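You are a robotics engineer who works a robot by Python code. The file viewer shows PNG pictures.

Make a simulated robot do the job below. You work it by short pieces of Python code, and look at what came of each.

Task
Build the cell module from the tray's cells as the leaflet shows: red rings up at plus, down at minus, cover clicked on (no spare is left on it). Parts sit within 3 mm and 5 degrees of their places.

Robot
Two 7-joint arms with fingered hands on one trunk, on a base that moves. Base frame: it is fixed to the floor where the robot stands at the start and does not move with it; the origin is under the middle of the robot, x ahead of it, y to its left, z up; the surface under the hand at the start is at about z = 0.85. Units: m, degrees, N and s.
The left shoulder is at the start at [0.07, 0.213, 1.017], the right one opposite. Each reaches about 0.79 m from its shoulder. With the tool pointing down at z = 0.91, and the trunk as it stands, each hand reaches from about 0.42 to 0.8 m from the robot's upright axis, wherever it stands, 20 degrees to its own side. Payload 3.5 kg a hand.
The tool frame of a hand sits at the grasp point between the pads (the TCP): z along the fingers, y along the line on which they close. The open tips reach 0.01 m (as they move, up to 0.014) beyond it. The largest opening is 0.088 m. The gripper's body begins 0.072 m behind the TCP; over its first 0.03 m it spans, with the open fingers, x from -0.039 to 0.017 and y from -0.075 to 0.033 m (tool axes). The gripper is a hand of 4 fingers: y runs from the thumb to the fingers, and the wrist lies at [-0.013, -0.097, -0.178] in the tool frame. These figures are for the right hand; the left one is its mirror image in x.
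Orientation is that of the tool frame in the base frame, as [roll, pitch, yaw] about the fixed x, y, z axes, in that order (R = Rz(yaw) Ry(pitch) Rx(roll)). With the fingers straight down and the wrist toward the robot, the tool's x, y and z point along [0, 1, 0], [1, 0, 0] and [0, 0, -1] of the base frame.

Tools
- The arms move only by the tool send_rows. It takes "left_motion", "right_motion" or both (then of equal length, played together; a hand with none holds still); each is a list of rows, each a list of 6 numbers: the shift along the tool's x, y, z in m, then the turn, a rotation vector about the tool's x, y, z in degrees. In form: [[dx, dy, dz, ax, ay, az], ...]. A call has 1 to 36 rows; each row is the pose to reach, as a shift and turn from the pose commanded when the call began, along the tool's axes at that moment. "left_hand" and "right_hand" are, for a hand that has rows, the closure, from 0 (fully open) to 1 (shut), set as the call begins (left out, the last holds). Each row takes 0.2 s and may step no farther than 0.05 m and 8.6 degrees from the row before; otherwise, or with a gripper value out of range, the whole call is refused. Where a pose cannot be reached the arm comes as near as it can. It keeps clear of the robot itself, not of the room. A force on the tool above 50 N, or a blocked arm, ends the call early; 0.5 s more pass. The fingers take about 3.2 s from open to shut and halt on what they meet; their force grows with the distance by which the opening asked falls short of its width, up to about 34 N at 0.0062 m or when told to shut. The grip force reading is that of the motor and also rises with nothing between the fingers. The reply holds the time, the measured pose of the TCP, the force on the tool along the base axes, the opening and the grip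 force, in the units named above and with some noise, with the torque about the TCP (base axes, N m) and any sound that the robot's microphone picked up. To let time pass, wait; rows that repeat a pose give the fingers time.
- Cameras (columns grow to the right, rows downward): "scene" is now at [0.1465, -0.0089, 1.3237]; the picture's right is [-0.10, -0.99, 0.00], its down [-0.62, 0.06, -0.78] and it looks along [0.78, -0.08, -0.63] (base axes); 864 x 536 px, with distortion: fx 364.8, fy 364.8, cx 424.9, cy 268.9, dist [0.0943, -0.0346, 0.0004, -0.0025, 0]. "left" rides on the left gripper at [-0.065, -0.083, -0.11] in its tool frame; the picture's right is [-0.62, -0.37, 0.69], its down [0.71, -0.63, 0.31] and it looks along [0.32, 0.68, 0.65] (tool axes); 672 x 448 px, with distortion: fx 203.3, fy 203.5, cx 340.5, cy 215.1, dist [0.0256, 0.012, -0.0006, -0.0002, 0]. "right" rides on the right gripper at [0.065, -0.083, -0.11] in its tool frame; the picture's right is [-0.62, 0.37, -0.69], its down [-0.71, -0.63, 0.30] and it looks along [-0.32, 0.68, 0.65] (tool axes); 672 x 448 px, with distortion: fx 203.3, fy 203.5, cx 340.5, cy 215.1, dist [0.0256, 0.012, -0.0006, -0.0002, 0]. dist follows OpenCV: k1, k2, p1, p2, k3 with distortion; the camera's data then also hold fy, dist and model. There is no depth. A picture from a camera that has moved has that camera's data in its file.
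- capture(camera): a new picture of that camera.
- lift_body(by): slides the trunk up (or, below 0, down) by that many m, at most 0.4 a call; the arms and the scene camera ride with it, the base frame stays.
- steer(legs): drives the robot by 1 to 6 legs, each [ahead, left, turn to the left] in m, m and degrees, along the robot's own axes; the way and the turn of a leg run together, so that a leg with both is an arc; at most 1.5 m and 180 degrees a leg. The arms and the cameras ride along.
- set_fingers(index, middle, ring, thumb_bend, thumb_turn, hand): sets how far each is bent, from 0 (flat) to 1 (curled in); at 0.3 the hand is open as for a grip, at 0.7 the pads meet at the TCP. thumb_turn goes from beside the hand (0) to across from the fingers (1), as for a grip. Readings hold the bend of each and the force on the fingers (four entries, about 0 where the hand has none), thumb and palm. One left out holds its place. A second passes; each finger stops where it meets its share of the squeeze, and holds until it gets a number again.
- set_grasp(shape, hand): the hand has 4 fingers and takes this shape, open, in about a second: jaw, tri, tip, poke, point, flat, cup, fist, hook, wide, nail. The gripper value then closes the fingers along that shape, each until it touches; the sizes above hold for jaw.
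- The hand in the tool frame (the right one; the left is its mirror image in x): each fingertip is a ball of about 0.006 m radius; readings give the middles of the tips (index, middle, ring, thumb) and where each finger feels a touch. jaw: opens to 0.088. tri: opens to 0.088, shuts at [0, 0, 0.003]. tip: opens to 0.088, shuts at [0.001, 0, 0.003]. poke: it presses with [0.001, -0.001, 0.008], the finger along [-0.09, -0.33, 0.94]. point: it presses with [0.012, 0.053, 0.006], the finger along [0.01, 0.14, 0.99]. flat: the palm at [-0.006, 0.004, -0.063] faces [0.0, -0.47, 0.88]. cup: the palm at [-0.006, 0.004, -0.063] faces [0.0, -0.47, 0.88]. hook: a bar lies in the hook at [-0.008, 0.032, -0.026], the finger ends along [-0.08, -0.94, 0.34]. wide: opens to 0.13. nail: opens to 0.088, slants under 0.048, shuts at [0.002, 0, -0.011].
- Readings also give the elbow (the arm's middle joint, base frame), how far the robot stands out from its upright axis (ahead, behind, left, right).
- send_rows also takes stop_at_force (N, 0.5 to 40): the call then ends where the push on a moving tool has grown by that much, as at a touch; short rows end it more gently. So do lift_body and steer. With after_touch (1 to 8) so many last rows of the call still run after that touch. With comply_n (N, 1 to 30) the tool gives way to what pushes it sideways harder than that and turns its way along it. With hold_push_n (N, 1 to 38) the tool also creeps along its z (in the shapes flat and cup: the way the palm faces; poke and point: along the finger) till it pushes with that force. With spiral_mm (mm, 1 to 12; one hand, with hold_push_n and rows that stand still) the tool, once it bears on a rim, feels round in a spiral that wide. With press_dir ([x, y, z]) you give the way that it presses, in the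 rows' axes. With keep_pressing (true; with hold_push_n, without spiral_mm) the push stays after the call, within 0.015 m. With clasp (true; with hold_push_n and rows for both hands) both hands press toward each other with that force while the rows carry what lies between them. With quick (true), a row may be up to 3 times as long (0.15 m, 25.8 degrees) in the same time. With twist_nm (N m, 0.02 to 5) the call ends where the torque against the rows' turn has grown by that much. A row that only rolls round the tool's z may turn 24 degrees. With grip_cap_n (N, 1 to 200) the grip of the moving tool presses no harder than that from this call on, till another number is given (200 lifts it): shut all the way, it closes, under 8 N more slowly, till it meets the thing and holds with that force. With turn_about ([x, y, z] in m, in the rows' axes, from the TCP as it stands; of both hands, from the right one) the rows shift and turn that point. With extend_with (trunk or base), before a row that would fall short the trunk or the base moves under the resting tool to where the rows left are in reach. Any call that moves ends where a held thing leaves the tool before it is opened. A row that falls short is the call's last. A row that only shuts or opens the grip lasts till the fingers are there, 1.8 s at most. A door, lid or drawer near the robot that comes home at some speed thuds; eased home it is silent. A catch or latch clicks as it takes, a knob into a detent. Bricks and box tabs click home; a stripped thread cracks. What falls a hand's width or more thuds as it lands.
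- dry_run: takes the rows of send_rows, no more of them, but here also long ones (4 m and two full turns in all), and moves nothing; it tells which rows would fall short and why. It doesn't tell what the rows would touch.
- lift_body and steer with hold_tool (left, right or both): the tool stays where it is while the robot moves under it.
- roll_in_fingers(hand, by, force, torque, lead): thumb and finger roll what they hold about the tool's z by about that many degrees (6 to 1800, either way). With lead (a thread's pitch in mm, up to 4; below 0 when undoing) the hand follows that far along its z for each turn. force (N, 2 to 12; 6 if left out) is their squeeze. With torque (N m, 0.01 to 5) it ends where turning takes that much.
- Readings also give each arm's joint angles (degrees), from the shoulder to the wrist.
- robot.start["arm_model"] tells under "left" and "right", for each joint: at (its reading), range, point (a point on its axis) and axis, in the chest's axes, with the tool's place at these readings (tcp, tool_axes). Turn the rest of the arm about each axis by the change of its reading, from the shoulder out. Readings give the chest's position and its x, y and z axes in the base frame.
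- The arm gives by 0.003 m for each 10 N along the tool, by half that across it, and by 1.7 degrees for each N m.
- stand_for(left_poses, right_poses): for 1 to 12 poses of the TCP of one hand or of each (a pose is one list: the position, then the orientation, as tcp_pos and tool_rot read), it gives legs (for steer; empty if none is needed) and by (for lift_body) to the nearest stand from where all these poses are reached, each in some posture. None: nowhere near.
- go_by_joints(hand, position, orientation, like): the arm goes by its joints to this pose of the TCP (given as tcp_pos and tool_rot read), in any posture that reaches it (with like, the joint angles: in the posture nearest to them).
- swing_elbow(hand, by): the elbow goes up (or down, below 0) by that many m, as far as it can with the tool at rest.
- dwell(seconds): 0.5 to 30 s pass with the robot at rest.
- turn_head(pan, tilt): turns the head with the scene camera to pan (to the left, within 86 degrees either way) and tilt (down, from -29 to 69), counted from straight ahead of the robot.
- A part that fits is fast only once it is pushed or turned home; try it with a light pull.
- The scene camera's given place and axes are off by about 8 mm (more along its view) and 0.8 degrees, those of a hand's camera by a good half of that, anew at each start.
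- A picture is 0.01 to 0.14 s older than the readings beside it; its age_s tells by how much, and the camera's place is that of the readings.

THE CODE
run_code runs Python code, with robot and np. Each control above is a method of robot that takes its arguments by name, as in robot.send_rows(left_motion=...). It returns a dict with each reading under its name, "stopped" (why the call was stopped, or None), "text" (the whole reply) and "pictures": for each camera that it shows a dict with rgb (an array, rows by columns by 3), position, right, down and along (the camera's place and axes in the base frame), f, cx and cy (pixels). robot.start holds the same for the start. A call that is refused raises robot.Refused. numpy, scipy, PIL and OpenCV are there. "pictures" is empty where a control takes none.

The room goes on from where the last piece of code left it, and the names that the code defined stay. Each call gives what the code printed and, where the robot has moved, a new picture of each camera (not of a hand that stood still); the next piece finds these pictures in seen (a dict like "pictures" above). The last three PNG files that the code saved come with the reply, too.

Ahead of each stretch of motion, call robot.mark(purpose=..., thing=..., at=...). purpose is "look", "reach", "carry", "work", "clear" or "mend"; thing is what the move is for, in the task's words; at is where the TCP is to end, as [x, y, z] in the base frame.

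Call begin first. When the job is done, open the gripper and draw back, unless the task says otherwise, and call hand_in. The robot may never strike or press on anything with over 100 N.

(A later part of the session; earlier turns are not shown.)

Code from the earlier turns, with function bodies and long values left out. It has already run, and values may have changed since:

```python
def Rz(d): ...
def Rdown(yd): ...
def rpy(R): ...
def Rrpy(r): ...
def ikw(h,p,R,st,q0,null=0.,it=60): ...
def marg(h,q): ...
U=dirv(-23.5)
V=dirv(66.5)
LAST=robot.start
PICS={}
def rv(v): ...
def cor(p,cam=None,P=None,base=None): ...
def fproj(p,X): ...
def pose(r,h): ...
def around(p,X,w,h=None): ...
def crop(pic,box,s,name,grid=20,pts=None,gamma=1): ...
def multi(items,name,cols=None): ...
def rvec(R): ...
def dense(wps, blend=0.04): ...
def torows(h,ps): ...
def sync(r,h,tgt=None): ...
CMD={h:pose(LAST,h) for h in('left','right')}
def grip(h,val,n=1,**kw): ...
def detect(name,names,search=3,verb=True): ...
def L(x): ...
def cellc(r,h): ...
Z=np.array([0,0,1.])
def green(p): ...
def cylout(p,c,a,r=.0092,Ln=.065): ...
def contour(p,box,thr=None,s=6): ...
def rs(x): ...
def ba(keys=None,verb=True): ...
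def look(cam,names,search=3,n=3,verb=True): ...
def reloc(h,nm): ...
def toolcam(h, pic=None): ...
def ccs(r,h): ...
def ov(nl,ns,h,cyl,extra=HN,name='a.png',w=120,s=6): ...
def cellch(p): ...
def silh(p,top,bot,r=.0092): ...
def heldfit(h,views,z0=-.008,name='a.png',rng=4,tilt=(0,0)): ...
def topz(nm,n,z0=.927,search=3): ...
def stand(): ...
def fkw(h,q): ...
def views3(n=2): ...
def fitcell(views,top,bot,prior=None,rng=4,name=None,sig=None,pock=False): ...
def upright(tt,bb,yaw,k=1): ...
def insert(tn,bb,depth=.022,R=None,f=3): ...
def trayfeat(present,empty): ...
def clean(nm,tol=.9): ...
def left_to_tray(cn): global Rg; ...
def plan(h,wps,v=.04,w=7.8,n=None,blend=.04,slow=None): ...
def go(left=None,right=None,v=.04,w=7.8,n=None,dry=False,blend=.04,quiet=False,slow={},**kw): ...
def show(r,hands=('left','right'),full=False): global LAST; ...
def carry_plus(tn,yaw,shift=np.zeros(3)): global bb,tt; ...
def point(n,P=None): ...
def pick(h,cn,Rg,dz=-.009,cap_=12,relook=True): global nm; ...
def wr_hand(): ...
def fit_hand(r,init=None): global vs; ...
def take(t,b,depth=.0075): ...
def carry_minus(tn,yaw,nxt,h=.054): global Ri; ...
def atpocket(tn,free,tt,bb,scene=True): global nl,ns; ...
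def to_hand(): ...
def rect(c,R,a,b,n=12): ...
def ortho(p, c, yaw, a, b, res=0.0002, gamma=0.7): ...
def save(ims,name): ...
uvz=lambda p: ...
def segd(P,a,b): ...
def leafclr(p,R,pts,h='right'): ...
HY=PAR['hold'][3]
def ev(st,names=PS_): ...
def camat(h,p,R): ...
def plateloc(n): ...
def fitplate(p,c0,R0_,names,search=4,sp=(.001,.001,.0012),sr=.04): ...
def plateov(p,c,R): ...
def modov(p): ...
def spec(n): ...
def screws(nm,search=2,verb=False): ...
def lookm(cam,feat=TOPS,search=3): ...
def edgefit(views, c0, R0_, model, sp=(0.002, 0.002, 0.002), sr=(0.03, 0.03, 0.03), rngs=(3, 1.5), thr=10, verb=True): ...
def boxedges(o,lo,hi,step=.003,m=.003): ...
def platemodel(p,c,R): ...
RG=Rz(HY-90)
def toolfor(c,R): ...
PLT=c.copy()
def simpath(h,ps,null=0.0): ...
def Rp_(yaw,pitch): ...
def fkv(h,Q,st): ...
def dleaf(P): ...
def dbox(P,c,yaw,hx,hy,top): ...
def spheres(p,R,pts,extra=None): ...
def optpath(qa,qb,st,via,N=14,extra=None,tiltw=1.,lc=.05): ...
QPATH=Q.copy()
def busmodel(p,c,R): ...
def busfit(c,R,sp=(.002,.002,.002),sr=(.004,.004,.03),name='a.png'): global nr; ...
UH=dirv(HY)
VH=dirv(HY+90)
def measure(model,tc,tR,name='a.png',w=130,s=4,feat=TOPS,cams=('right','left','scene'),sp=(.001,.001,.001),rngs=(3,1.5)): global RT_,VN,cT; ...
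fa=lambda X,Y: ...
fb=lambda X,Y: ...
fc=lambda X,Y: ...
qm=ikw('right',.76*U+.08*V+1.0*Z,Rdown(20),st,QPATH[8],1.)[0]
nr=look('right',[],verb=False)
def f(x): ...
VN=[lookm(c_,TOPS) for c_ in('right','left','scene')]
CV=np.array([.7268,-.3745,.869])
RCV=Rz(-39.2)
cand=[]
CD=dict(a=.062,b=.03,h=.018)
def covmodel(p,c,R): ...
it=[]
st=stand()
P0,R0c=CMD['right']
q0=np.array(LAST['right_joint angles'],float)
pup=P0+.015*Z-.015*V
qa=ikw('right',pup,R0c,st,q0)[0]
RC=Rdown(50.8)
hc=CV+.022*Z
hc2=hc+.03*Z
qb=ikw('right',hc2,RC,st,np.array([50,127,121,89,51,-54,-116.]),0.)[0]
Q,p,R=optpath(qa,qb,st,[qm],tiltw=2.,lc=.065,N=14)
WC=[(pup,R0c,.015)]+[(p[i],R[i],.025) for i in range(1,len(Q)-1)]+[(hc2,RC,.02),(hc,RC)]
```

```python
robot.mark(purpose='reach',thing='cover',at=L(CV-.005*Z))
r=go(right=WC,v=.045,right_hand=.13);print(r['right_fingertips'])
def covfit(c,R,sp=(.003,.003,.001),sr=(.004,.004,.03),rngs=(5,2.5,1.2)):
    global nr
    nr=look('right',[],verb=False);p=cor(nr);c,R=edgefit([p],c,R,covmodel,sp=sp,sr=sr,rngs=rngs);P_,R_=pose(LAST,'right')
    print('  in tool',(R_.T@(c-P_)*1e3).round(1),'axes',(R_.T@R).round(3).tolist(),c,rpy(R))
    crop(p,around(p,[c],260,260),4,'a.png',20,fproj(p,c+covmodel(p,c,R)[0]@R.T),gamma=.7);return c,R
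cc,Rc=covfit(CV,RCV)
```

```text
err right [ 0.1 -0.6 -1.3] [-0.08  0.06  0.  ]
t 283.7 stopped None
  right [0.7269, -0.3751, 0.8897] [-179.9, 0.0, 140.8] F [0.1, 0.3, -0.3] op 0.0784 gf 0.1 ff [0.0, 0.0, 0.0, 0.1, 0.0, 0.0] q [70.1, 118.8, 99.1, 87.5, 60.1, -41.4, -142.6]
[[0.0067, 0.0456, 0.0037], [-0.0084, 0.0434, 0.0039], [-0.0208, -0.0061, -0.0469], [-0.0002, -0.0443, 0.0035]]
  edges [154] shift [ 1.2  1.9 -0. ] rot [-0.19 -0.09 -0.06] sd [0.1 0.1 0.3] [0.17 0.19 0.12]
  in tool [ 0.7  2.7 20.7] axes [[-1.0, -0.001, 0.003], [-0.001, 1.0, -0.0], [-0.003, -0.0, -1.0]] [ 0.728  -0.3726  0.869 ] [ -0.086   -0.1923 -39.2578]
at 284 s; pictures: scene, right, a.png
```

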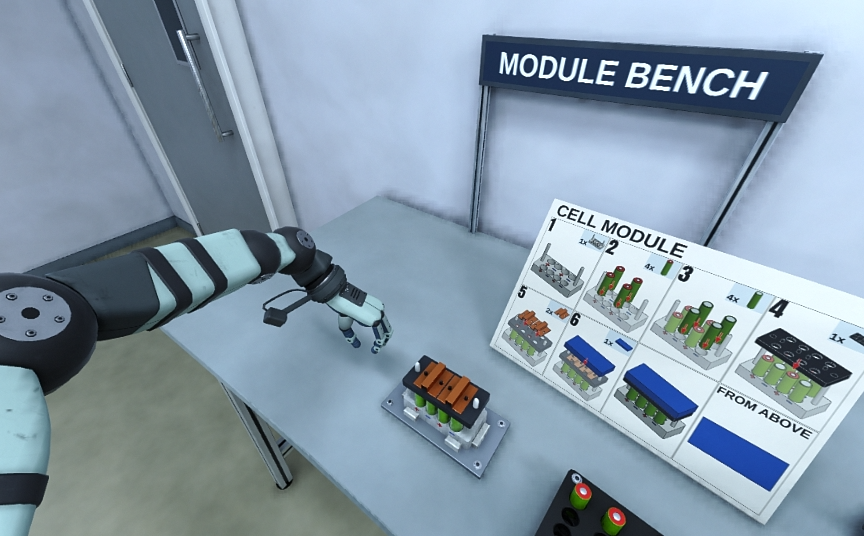

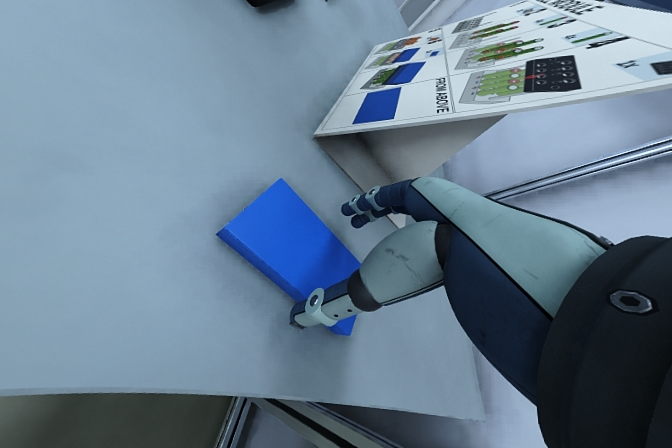

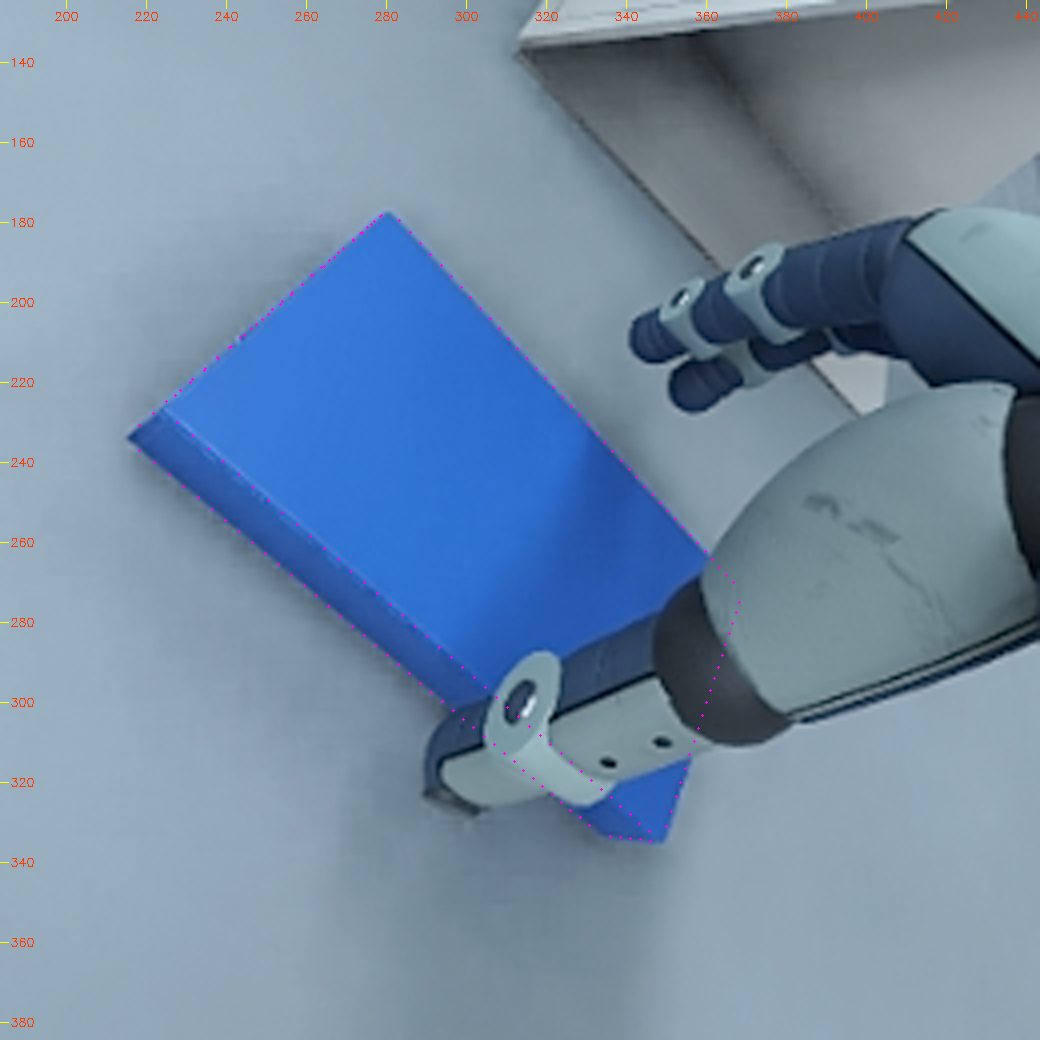

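```python
pg=cc-.0045*Z-.0005*RC[:,1]
r=go(right=[(pg,RC)],v=.006,stop_at_force=4)
cc,Rc=covfit(cc,Rc)
Pm,Rm=pose(LAST,'right');t=Rm.T@(cc-Pm)
if abs(t[0])<.004 and abs(t[1])<.003 and -.007<t[2]<-.002:
    r=grip('right',.42,grip_cap_n=18);cc,Rc=covfit(cc,Rc,sr=(.02,.02,.03))
```

```text
err right [-0.5 -0.8  1.8] [-0.08  0.06  0.  ]
t 285.4 stopped None
  right [0.7272, -0.3738, 0.8663] [-179.9, 0.0, 140.8] F [0.3, 0.3, -0.2] op 0.0784 gf 0.1 ff [0.0, 0.1, 0.0, 0.0, 0.0, 0.0] q [72.5, 117.9, 93.1, 87.7, 55.9, -40.0, -142.3]
  edges [141] shift [ 1.  -0.4  0.5] rot [-0.25 -0.15 -0.06] sd [0.1 0.1 0.2] [0.14 0.18 0.12]
  in tool [-0.9  1.8 -3.2] axes [[-1.0, -0.002, 0.008], [-0.002, 1.0, 0.001], [-0.008, 0.001, -1.0]] [ 0.729  -0.373   0.8695] [ -0.1786  -0.466  -39.3218]
  err right [-0.1  0.   0. ] [0. 0. 0.]
t 286.9 stopped None
  right [0.7271, -0.3738, 0.8663] [-179.9, 0.0, 140.8] F [-0.7, 0.4, -0.5] op 0.0554 gf 18.2 ff [8.1, 8.3, 0.1, 0.1, 16.4, 0.0] q [72.5, 118.0, 93.1, 87.7, 55.9, -40.0, -142.3]
   left_mean force [-0.08, -0.03, -0.05]
   right_mean force [-0.18, 0.14, 0.05]
   right_touch [[0.0069, 0.0296, 0.0024], [-0.0082, 0.0308, 0.0027], None, [-0.0003, -0.0292, 0.0037]]
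  tips [[0.007, 0.0334, 0.0027], [-0.0081, 0.0341, 0.0034], [-0.021, -0.0068, -0.05], [0.0004, -0.0332, 0.0037]]
  edges [140] shift [0.6 0.8 0. ] rot [-0.14 -0.19 -0.13] sd [0.1 0.1 0.2] [0.18 0.28 0.13]
  in tool [-0.9  2.8 -3.2] axes [[-1.0, -0.004, 0.012], [-0.004, 1.0, 0.001], [-0.012, 0.001, -1.0]] [ 0.7296 -0.3722  0.8695] [ -0.1669  -0.6994 -39.4517]
at 287 s; pictures: scene, right, a.png
```

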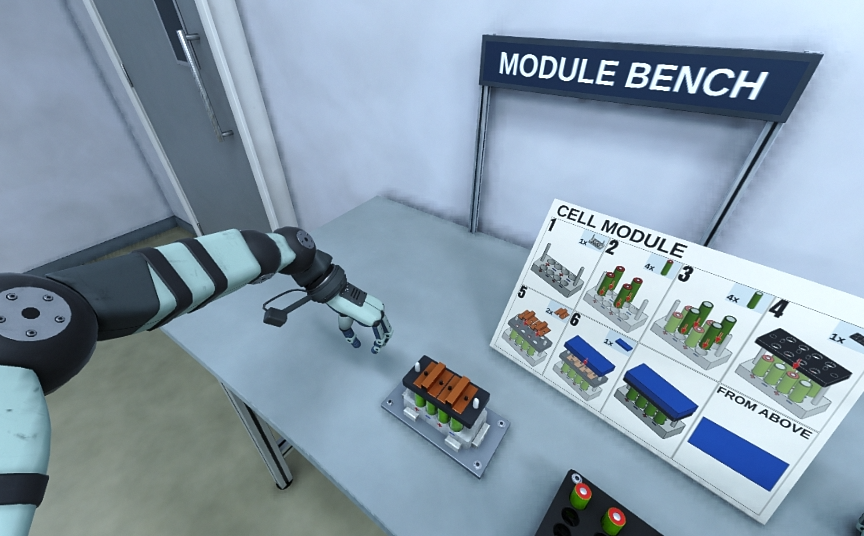

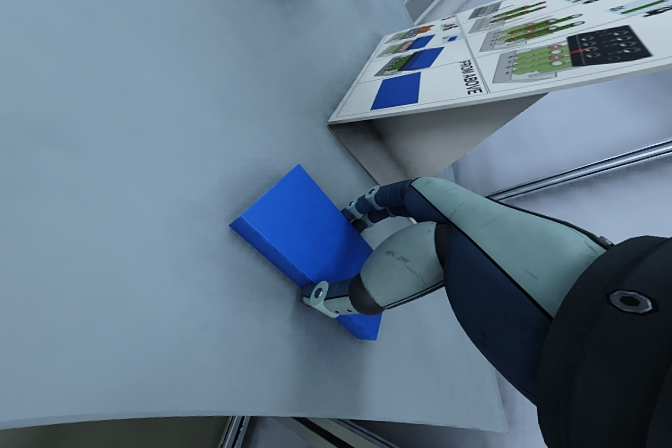

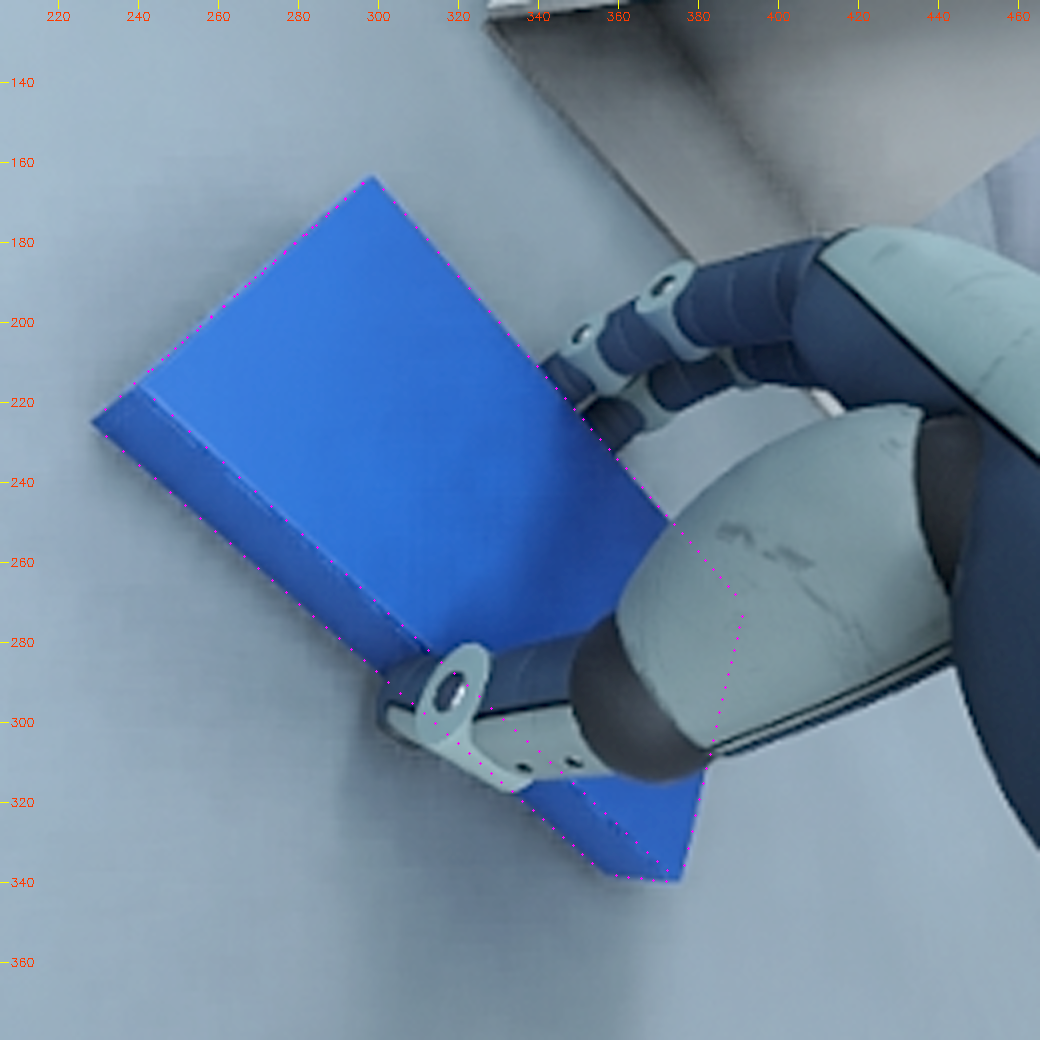

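```python
Pm,Rm=pose(LAST,'right');RT_=Rm.T@Rz(-39.4);cT=np.array([.0004,.0010,-.005]);CT=PLT+.018*Z
st=stand();P0,R0c=CMD['right'];q0=np.array(LAST['right_joint angles'],float)
pup=P0+.04*Z-.012*U;qa=ikw('right',pup,R0c,st,q0)[0]
pf,Rf=toolfor(CT+.028*Z,RG);ph=pf+.025*Z
qb,e,_=ikw('right',ph,Rf,st,np.array([143,-4,50,114,66,-15,53.]),0.);print(qa.round(),qb.round(),e,QPATH[0].round())
Q,p,R=optpath(qa,qb,st,[qm],extra=np.array([[x,0,.004,.038] for x in(-.04,0,.04)]),tiltw=4.,lc=.06,N=16)
for i in range(len(Q)):print(uvz(p[i]),rpy(R[i]).round() ,Q[i].round())
WC2=[(P0+.012*Z,R0c,.006),(pup,R0c,.015)]+[(p[i],R[i],.025) for i in range(1,len(Q)-1)]+[(ph,Rf,.02),(pf,Rf)]
go(right=WC2,dry=True,v=.035,slow={'right':(.02,.008)})
o=simpath('right',plan('right',WC2,.035,7.8,None,.04,(.02,.008)))
```

```text
[  70.  121.  101.   91.   62.  -41. -141.] [144.  -6.  50. 107.  67. -19.  48.] 1.0544273740647777e-07 [142.  -6.  50. 109.  66. -16.  51.]
  cost 121.9
  margins [25. 17. 30. 17. 17. 68. 31.] leaf [ 63.  59.  59.  56.  59.  60.  59.  60.  65.  76.  90. 107. 125. 144. 161. 174.] other [-11.  24.  51.  70.  73.  64.  69.  73.  76.  64.  53.  47.  43.  33.  23.   4.]
[ 0.804 -0.053  0.906] [-180.    0.  141.] [  70.  121.  101.   91.   62.  -41. -141.]
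[ 0.767 -0.025  0.945] [179.  -5. 138.] [  71.  127.  107.  101.   65.  -44. -130.]
[0.736 0.009 0.975] [177. -11. 136.] [  73.  130.  112.  110.   66.  -46. -118.]
[0.714 0.051 0.998] [176. -16. 135.] [  78.  130.  116.  119.   67.  -47. -103.]
[0.711 0.102 1.008] [176. -20. 133.] [ 85. 125. 117. 124.  66. -44. -88.]
[0.719 0.155 1.013] [175. -23. 131.] [ 92. 116. 114. 126.  66. -37. -75.]
[0.729 0.208 1.016] [176. -25. 127.] [100. 106. 108. 127.  66. -30. -64.]
[0.737 0.259 1.018] [178. -26. 123.] [108.  96.  99. 127.  66. -21. -53.]
[0.74  0.306 1.021] [-179.  -25.  117.] [117.  86.  90. 126.  66. -14. -41.]
[0.738 0.347 1.025] [-177.  -23.  111.] [125.  75.  81. 125.  66.  -8. -28.]
[0.732 0.382 1.029] [-174.  -20.  104.] [132.  63.  72. 124.  66.  -4. -15.]
[0.722 0.411 1.032] [-173.  -16.   97.] [137.  49.  65. 122.  66.  -3.  -1.]
[0.709 0.436 1.033] [-173.  -11.   90.] [141.  35.  60. 119.  66.  -5.  13.]
[0.693 0.456 1.029] [-174.   -7.   82.] [144.  21.  56. 116.  66.  -8.  25.]
[0.675 0.473 1.018] [-177.   -3.   75.] [145.   7.  53. 112.  66. -13.  37.]
[0.656 0.488 0.996] [-180.   -0.   67.] [144.  -6.  50. 107.  67. -19.  48.]
29 rows: every row is in reach
  leaf [ 72.  72.  72.  72.  72.  67.  59.  58.  66.  79.  93. 102. 104. 103. 102. 100.  99. 100. 103. 110. 119. 130. 141. 151. 160. 165. 161. 157. 155.] maxerr 0.0 marg 0.0 q [130.  -0.  62. 105.  83.  -9.  46.] elbow [0.609 0.292 1.3  ]
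at 287 s; pictures: scene
```

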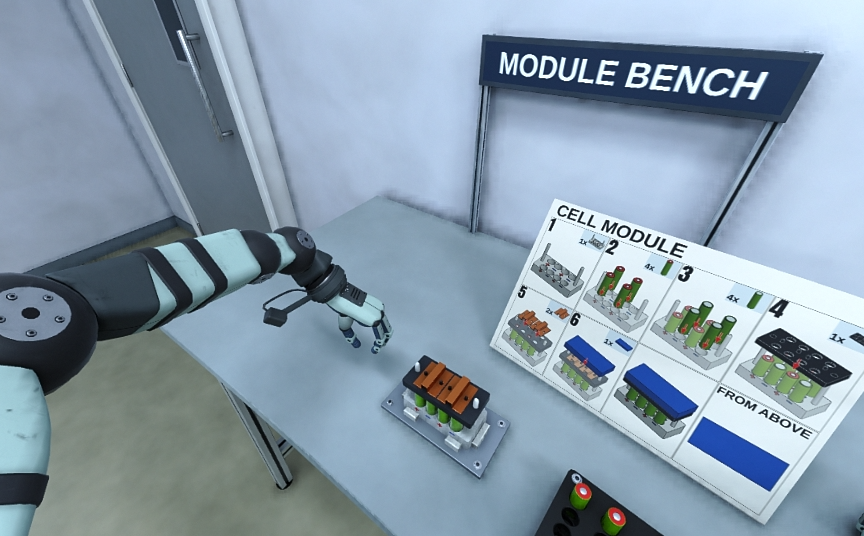

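```python
robot.mark(purpose='carry',thing='cover',at=L(toolfor(CT,RG)[0]))
r=go(right=WC2,v=.035,slow={'right':(.02,.008)})
if r['stopped'] is None and np.linalg.norm(np.array(r['right_tcp_pos'])-pf)<.01:
    c,R=measure(covmodel,CT,RG,sp=(.003,)*3,w=190,s=3,rngs=(4,2.5,1.2))
```

```text
err right [ 1.6  1.4 -1.5] [ 0.05 -0.13  0.07]
t 293.7 stopped None
  right [0.7977, 0.1877, 0.9693] [-180.0, -0.1, 67.0] F [-0.2, 0.3, 0.0] op 0.0547 gf 18.0 ff [8.3, 8.5, 0.1, 0.0, 16.6, 0.0] q [135.6, -2.0, 57.1, 107.9, 76.4, -11.7, 48.5]
   right_touch [[0.0065, 0.0297, 0.0025], [-0.0072, 0.0302, 0.0031], None, [-0.0002, -0.0291, 0.0028]]
  kept ['sNL', 'sNR', 'sFL']
  kept ['sNL', 'sNR', 'sFL']
  kept ['sNL', 'sNR', 'sFR']
  reloc [ 0.8  1.5 -0.6] vs reading [ 0.8  1.5 -0.6]
  edges [144] shift [-1.5 -1.9 -1.4] rot [-0.08  0.45  0.15] sd [0.1 0.1 0.2] [0.28 0.2  0.14]
  part-target [ 0.3  1.2 24.5] [-0.06  0.28  0.24]
  edges [139, 152, 98] shift [-1.9 -2.1 -1.1] rot [0.63 0.28 0.54] sd [0.1 0.1 0.1] [0.09 0.15 0.09]
  part-target [ 0.1  0.9 24.8] [0.66 0.4  0.63]
at 294 s; pictures: scene, right, a.png
```

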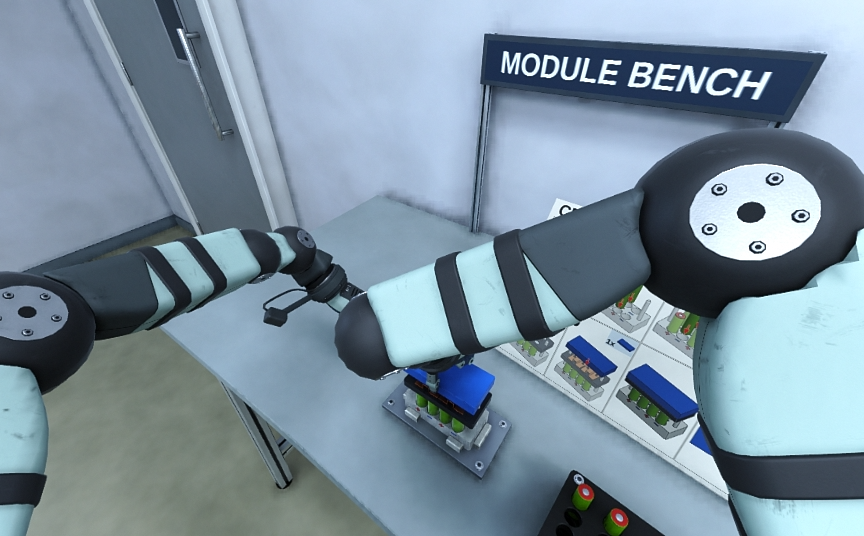

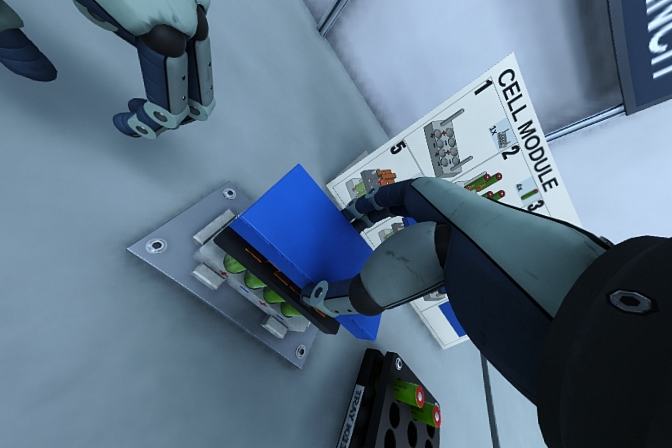

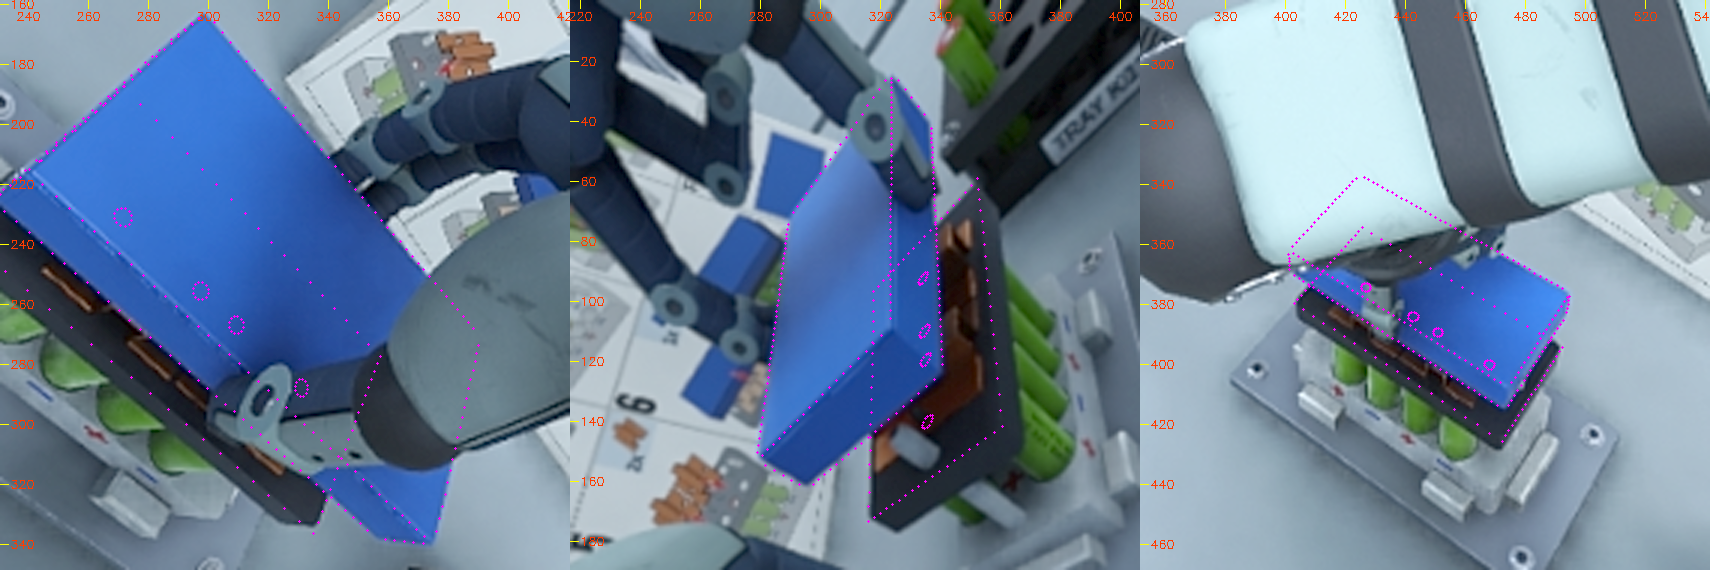

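```python
Rt=rv(.35*rvec(R@RG.T))@RG
r=go(right=[toolfor(CT+.016*Z+.0002*VH,Rt)],v=.004)
c,R=measure(covmodel,CT,RG,sp=(.002,)*3,w=190,s=3,rngs=(3,2,1.2))
vs=[cor(n) for n in VN]
for hh in(.016,.017,.018,.019,.02):
    CD['h']=hh;c_,R_2=edgefit(vs,c,R,covmodel,rngs=(2,1.2),verb=False);print(hh,'bottom',(Rz(HY).T@(c_-hh*Z-PLT)*1e3).round(1),np.degrees(Rz(HY).T@rvec(R_2@RG.T)).round(2))
CD['h']=.018
p=vs[1];crop(p,(275,20,375,190),6,'b.png',10,np.vstack([fproj(p,c+covmodel(p,c,R)[0]@R.T),fproj(p,rect(PLT,RG,.062,.0298,20))]),gamma=.7)
```

```text
err right [-2.1 -3.5  2.3] [-0.3  -0.02 -0.01]
t 294.8 stopped None
  right [0.796, 0.1851, 0.9621] [179.6, 0.5, 66.6] F [0.1, 0.2, -0.2] op 0.0547 gf 18.3 ff [8.2, 8.4, 0.0, 0.1, 16.8, 0.1] q [139.1, -5.9, 51.3, 109.0, 69.1, -14.1, 51.6]
   right_touch [[0.0071, 0.0297, 0.0027], [-0.0068, 0.029, 0.0027], None, [-0.0006, -0.0289, 0.0025]]
  kept ['sNL', 'sNR', 'sFL']
  kept ['sNL', 'sNR', 'sFL']
  kept ['sNL', 'sNR', 'sFR']
  reloc [1.  1.7 0. ] vs reading [1.  1.7 0. ]
  edges [134] shift [ 0.8  1.1 -2.4] rot [-0.88  0.1  -0.78] sd [0.1 0.1 0.2] [0.29 0.19 0.14]
  part-target [-0.1 -0.4 15.9] [-0.83 -0.25 -0.49]
  edges [125, 159, 83] shift [ 0.4  1.  -2.1] rot [ 0.28  0.09 -0.21] sd [0.1 0.1 0.1] [0.1  0.14 0.09]
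  part-target [-0.3 -0.8 16.2] [0.25 0.19 0.08]
0.016 bottom [-0.7 -0.7 18.3] [ 0.29  0.35 -0.02]
0.017 bottom [-0.5 -0.8 17.2] [0.29 0.26 0.12]
0.018 bottom [-0.3 -0.7 16.2] [0.26 0.22 0.08]
0.019 bottom [-0.3 -0.8 15.3] [0.27 0.39 0.21]
0.02 bottom [-0.4 -0.7 14.3] [0.21 0.36 0.15]
at 295 s; pictures: scene, right, a.png, b.png
```

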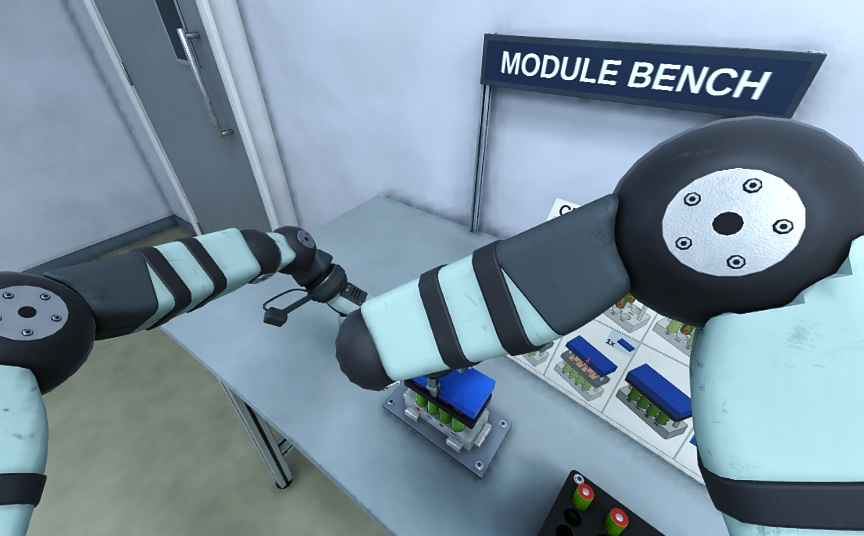

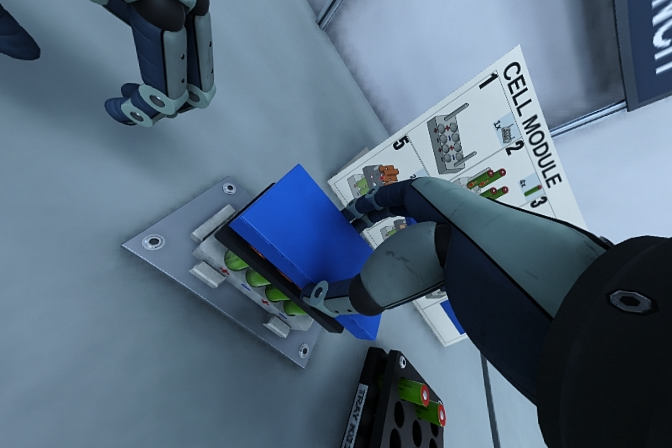

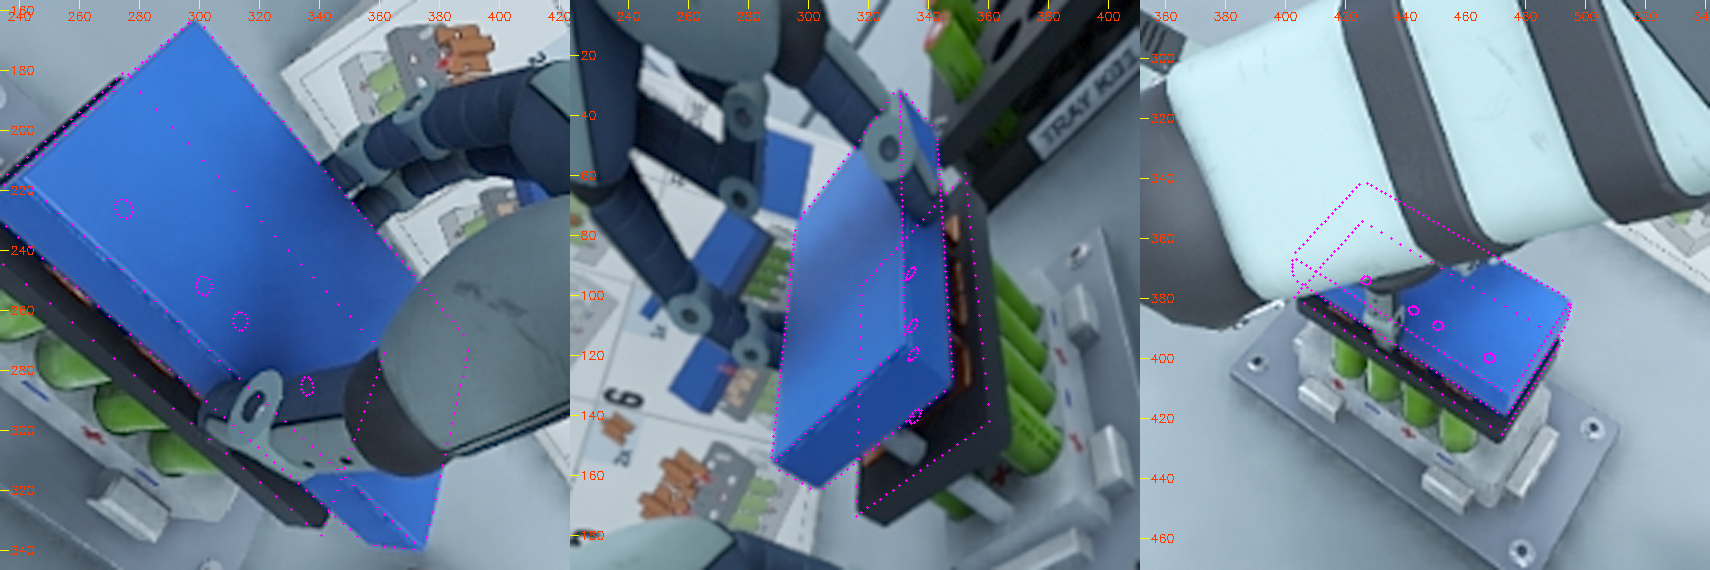

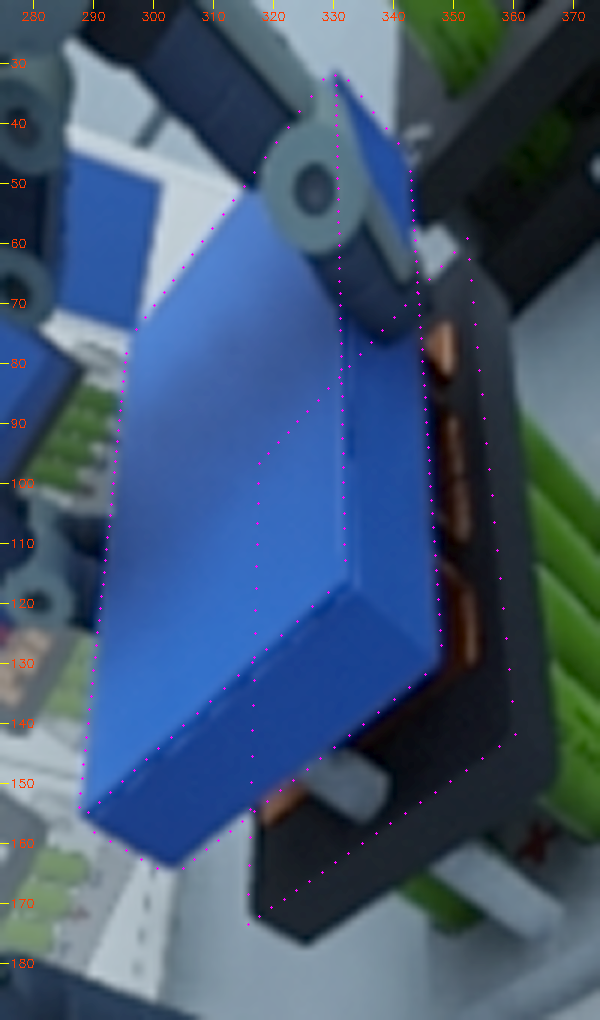

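```python
P_,R_=CMD['right'];d=.0002*UH+.0005*VH
r=go(right=[(P_+d-.002*Z,R_,.001),(P_+d-.0175*Z,R_)],v=.002,stop_at_force=4)
print(r['right_torque'])
c,R=measure(covmodel,CT,RG,sp=(.002,)*3,w=190,s=3,rngs=(3,2,1.2))
p=cor(VN[1]);crop(p,(275,20,375,190),6,'b.png',10,None,gamma=.7)
```

```text
err right [ 0.  -0.3  1.5] [ 0.   -0.1  -0.08]
t 297.5 stopped None
  right [0.7974, 0.1869, 0.9461] [179.5, 0.4, 66.6] F [0.0, 0.7, 4.2] op 0.053 gf 12.6 ff [6.6, 7.6, 0.1, 0.1, 14.6, 0.0] q [136.9, -6.8, 50.3, 109.0, 68.4, -12.1, 53.0]
   right_touch [[0.0077, 0.0297, 0.0018], [-0.0068, 0.0297, 0.0024], None, [0.0, -0.0309, 0.002]]
[0.02, 0.0, 0.02]
  kept ['sNL', 'sNR', 'sFL']
  kept ['sNL', 'sNR', 'sFL']
  kept ['sNL', 'sNR', 'sFR']
  reloc [-1.1  0.3 -0.7] vs reading [-1.1  0.4 -1.4]
  edges [142] shift [1.4 0.8 2.2] rot [-0.77  0.5  -0.21] sd [0.1 0.1 0.2] [0.27 0.18 0.13]
  part-target [-0.2  0.7  0.9] [-0.6   0.31 -0.2 ]
  edges [142, 151, 84] shift [1.1 0.6 2.4] rot [0.06 0.43 0.11] sd [0.1 0.1 0.1] [0.11 0.16 0.09]
  part-target [-0.4  0.4  1.1] [0.19 0.58 0.13]
at 298 s; pictures: scene, right, a.png, b.png
```

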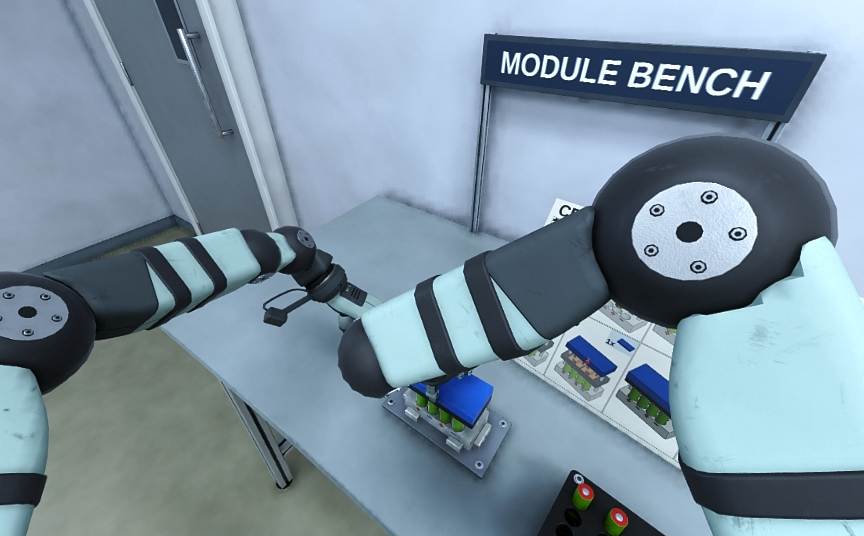

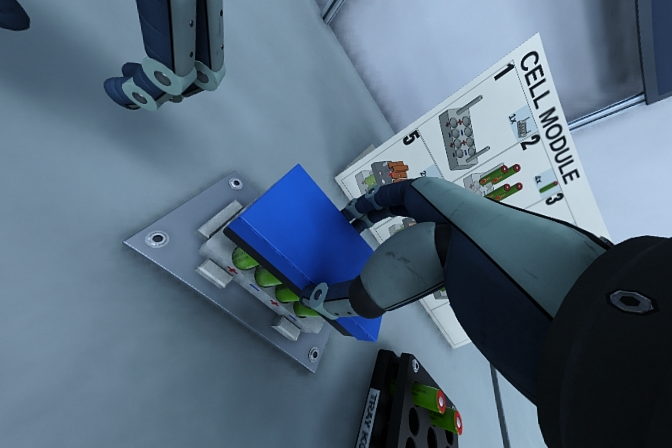

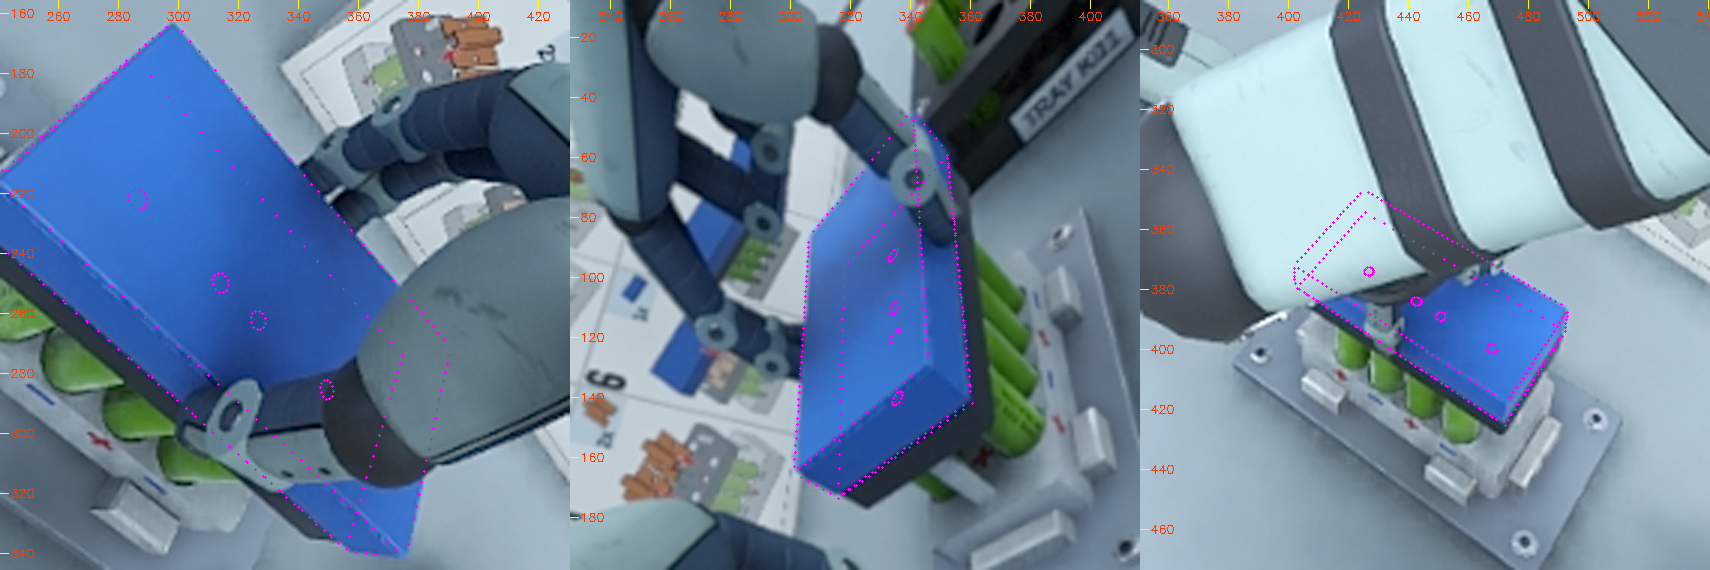

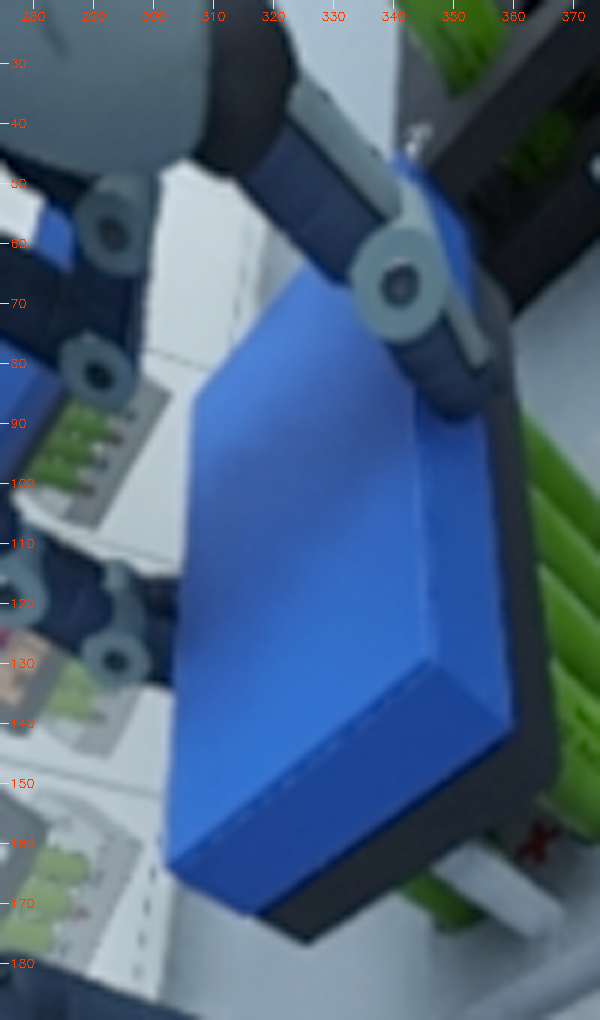

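```python
P_,R_=CMD['right'];Pc=np.array(LAST['right_tcp_pos'])
robot.mark(purpose='work',thing='cover',at=L(Pc-.003*Z))
r=go(right=[(P_-.0085*Z,R_)],v=.0012,right_hand=.48,grip_cap_n=32,stop_at_force=13)
print(r['text'])
c,R=measure(covmodel,CT,RG,sp=(.003,)*3,w=190,s=3,rngs=(5,3,2,1.2))
p=cor(VN[1]);crop(p,(275,20,375,190),6,'b.png',10,None,gamma=.7)
```

```text
err right [ 1.6 -0.5  7.6] [ 0.07 -0.31 -0.02]
t 300.0 stopped stopped in row 9 (right hand): the force on the tool changed by as much as was asked; the commanded pose now lies on the row's line, as far along as the tool got
  right [0.7979, 0.1868, 0.9438] [179.3, 0.2, 66.6] F [0.1, -0.5, 3.2] op 0.0506 gf 15.4 ff [7.3, 8.2, 0.0, 0.0, 15.0, 0.0] q [136.8, -6.9, 50.2, 109.2, 68.3, -11.7, 53.4]
   right_touch [[0.0075, 0.0286, 0.0036], [-0.008, 0.0289, 0.0029], None, [0.0003, -0.0303, 0.0023]]
   heard snap
time: 300.0
left_tcp_pos: [0.846, 0.3349, 0.9302]
left_tool_rot: [180.0, 0.0, 4.9]
left_wrist_force: [0.0, 0.8, 0.8]
left_torque: [0.0, 0.01, 0.02]
left_opening: 0.0223
left_finger_force: 0.1
left_shape: tri
left_bend: [0.61, 0.6, 0.95, 0.6, 1.0]
left_finger forces: [0.0, 0.0, 0.0, 0.0, 0.0, 0.0]
left_fingertips: [[-0.0071, 0.0162, 0.0024], [0.007, 0.0166, 0.0031], [0.0209, -0.0053, -0.0474], [-0.0005, -0.0172, 0.0018]]
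left_joint angles: [114.7, 11.8, 36.9, 64.0, 2.1, -60.5, -96.6]
left_elbow: [0.5758, 0.46, 1.2192]
right_tcp_pos: [0.7979, 0.1868, 0.9438]
right_tool_rot: [179.3, 0.2, 66.6]
right_wrist_force: [0.1, -0.5, 3.2]
right_torque: [-0.02, -0.01, 0.01]
right_opening: 0.0506
right_finger_force: 15.4
right_shape: tri
right_bend: [0.45, 0.46, 1.0, 0.51, 0.99]
right_finger forces: [7.3, 8.2, 0.0, 0.0, 15.0, 0.0]
right_fingertips: [[0.0074, 0.033, 0.0046], [-0.0083, 0.0325, 0.0023], [-0.0212, -0.0033, -0.0552], [0.0005, -0.0338, 0.002]]
right_touch: [[0.0075, 0.0286, 0.0036], [-0.008, 0.0289, 0.0029], -, [0.0003, -0.0303, 0.0023]]
right_joint angles: [136.8, -6.9, 50.2, 109.2, 68.3, -11.7, 53.4]
right_elbow: [0.6429, 0.0487, 1.3179]
right joints allow a turn about the tool's z of: [40.0, -250.0]
trunk travel left (down, up): [-0.681, 0.159]
robot x, y, heading: [0.3275, 0.1096, 18.0]
stands out: [0.642, 0.265, 0.331, 0.271]
chest position: [0.3306, 0.1109, 1.1174]
chest axes: [[0.9503, 0.3113, -0.0033], [-0.3113, 0.9503, -0.0005], [0.003, 0.0015, 1.0]]
head pan, tilt: [-5.8, 38.7]
heard: snap
stopped in row 9 (right hand): the force on the tool changed by as much as was asked; the commanded pose now lies on the row's line, as far along as the tool got
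  kept ['sNL', 'sNR', 'sFL']
  kept ['sNL', 'sNR', 'sFL']
  kept ['sNL', 'sNR', 'sFR']
  reloc [ 0.4  1.5 -0.3] vs reading [ 0.4  1.5 -0.3]
  edges [144] shift [-1.4 -1.  -0.1] rot [-0.92  0.41 -0.57] sd [0.1 0.1 0.2] [0.28 0.18 0.14]
  part-target [ 0.1  0.7 -0.1] [-0.59  0.35 -0.4 ]
  edges [141, 155, 87] shift [-1.8 -1.1  0.2] rot [-0.13  0.37 -0.26] sd [0.1 0.1 0.1] [0.11 0.15 0.09]
  part-target [-0.1  0.4  0.2] [ 0.16  0.62 -0.09]
at 300 s; pictures: scene, a.png, b.png
```

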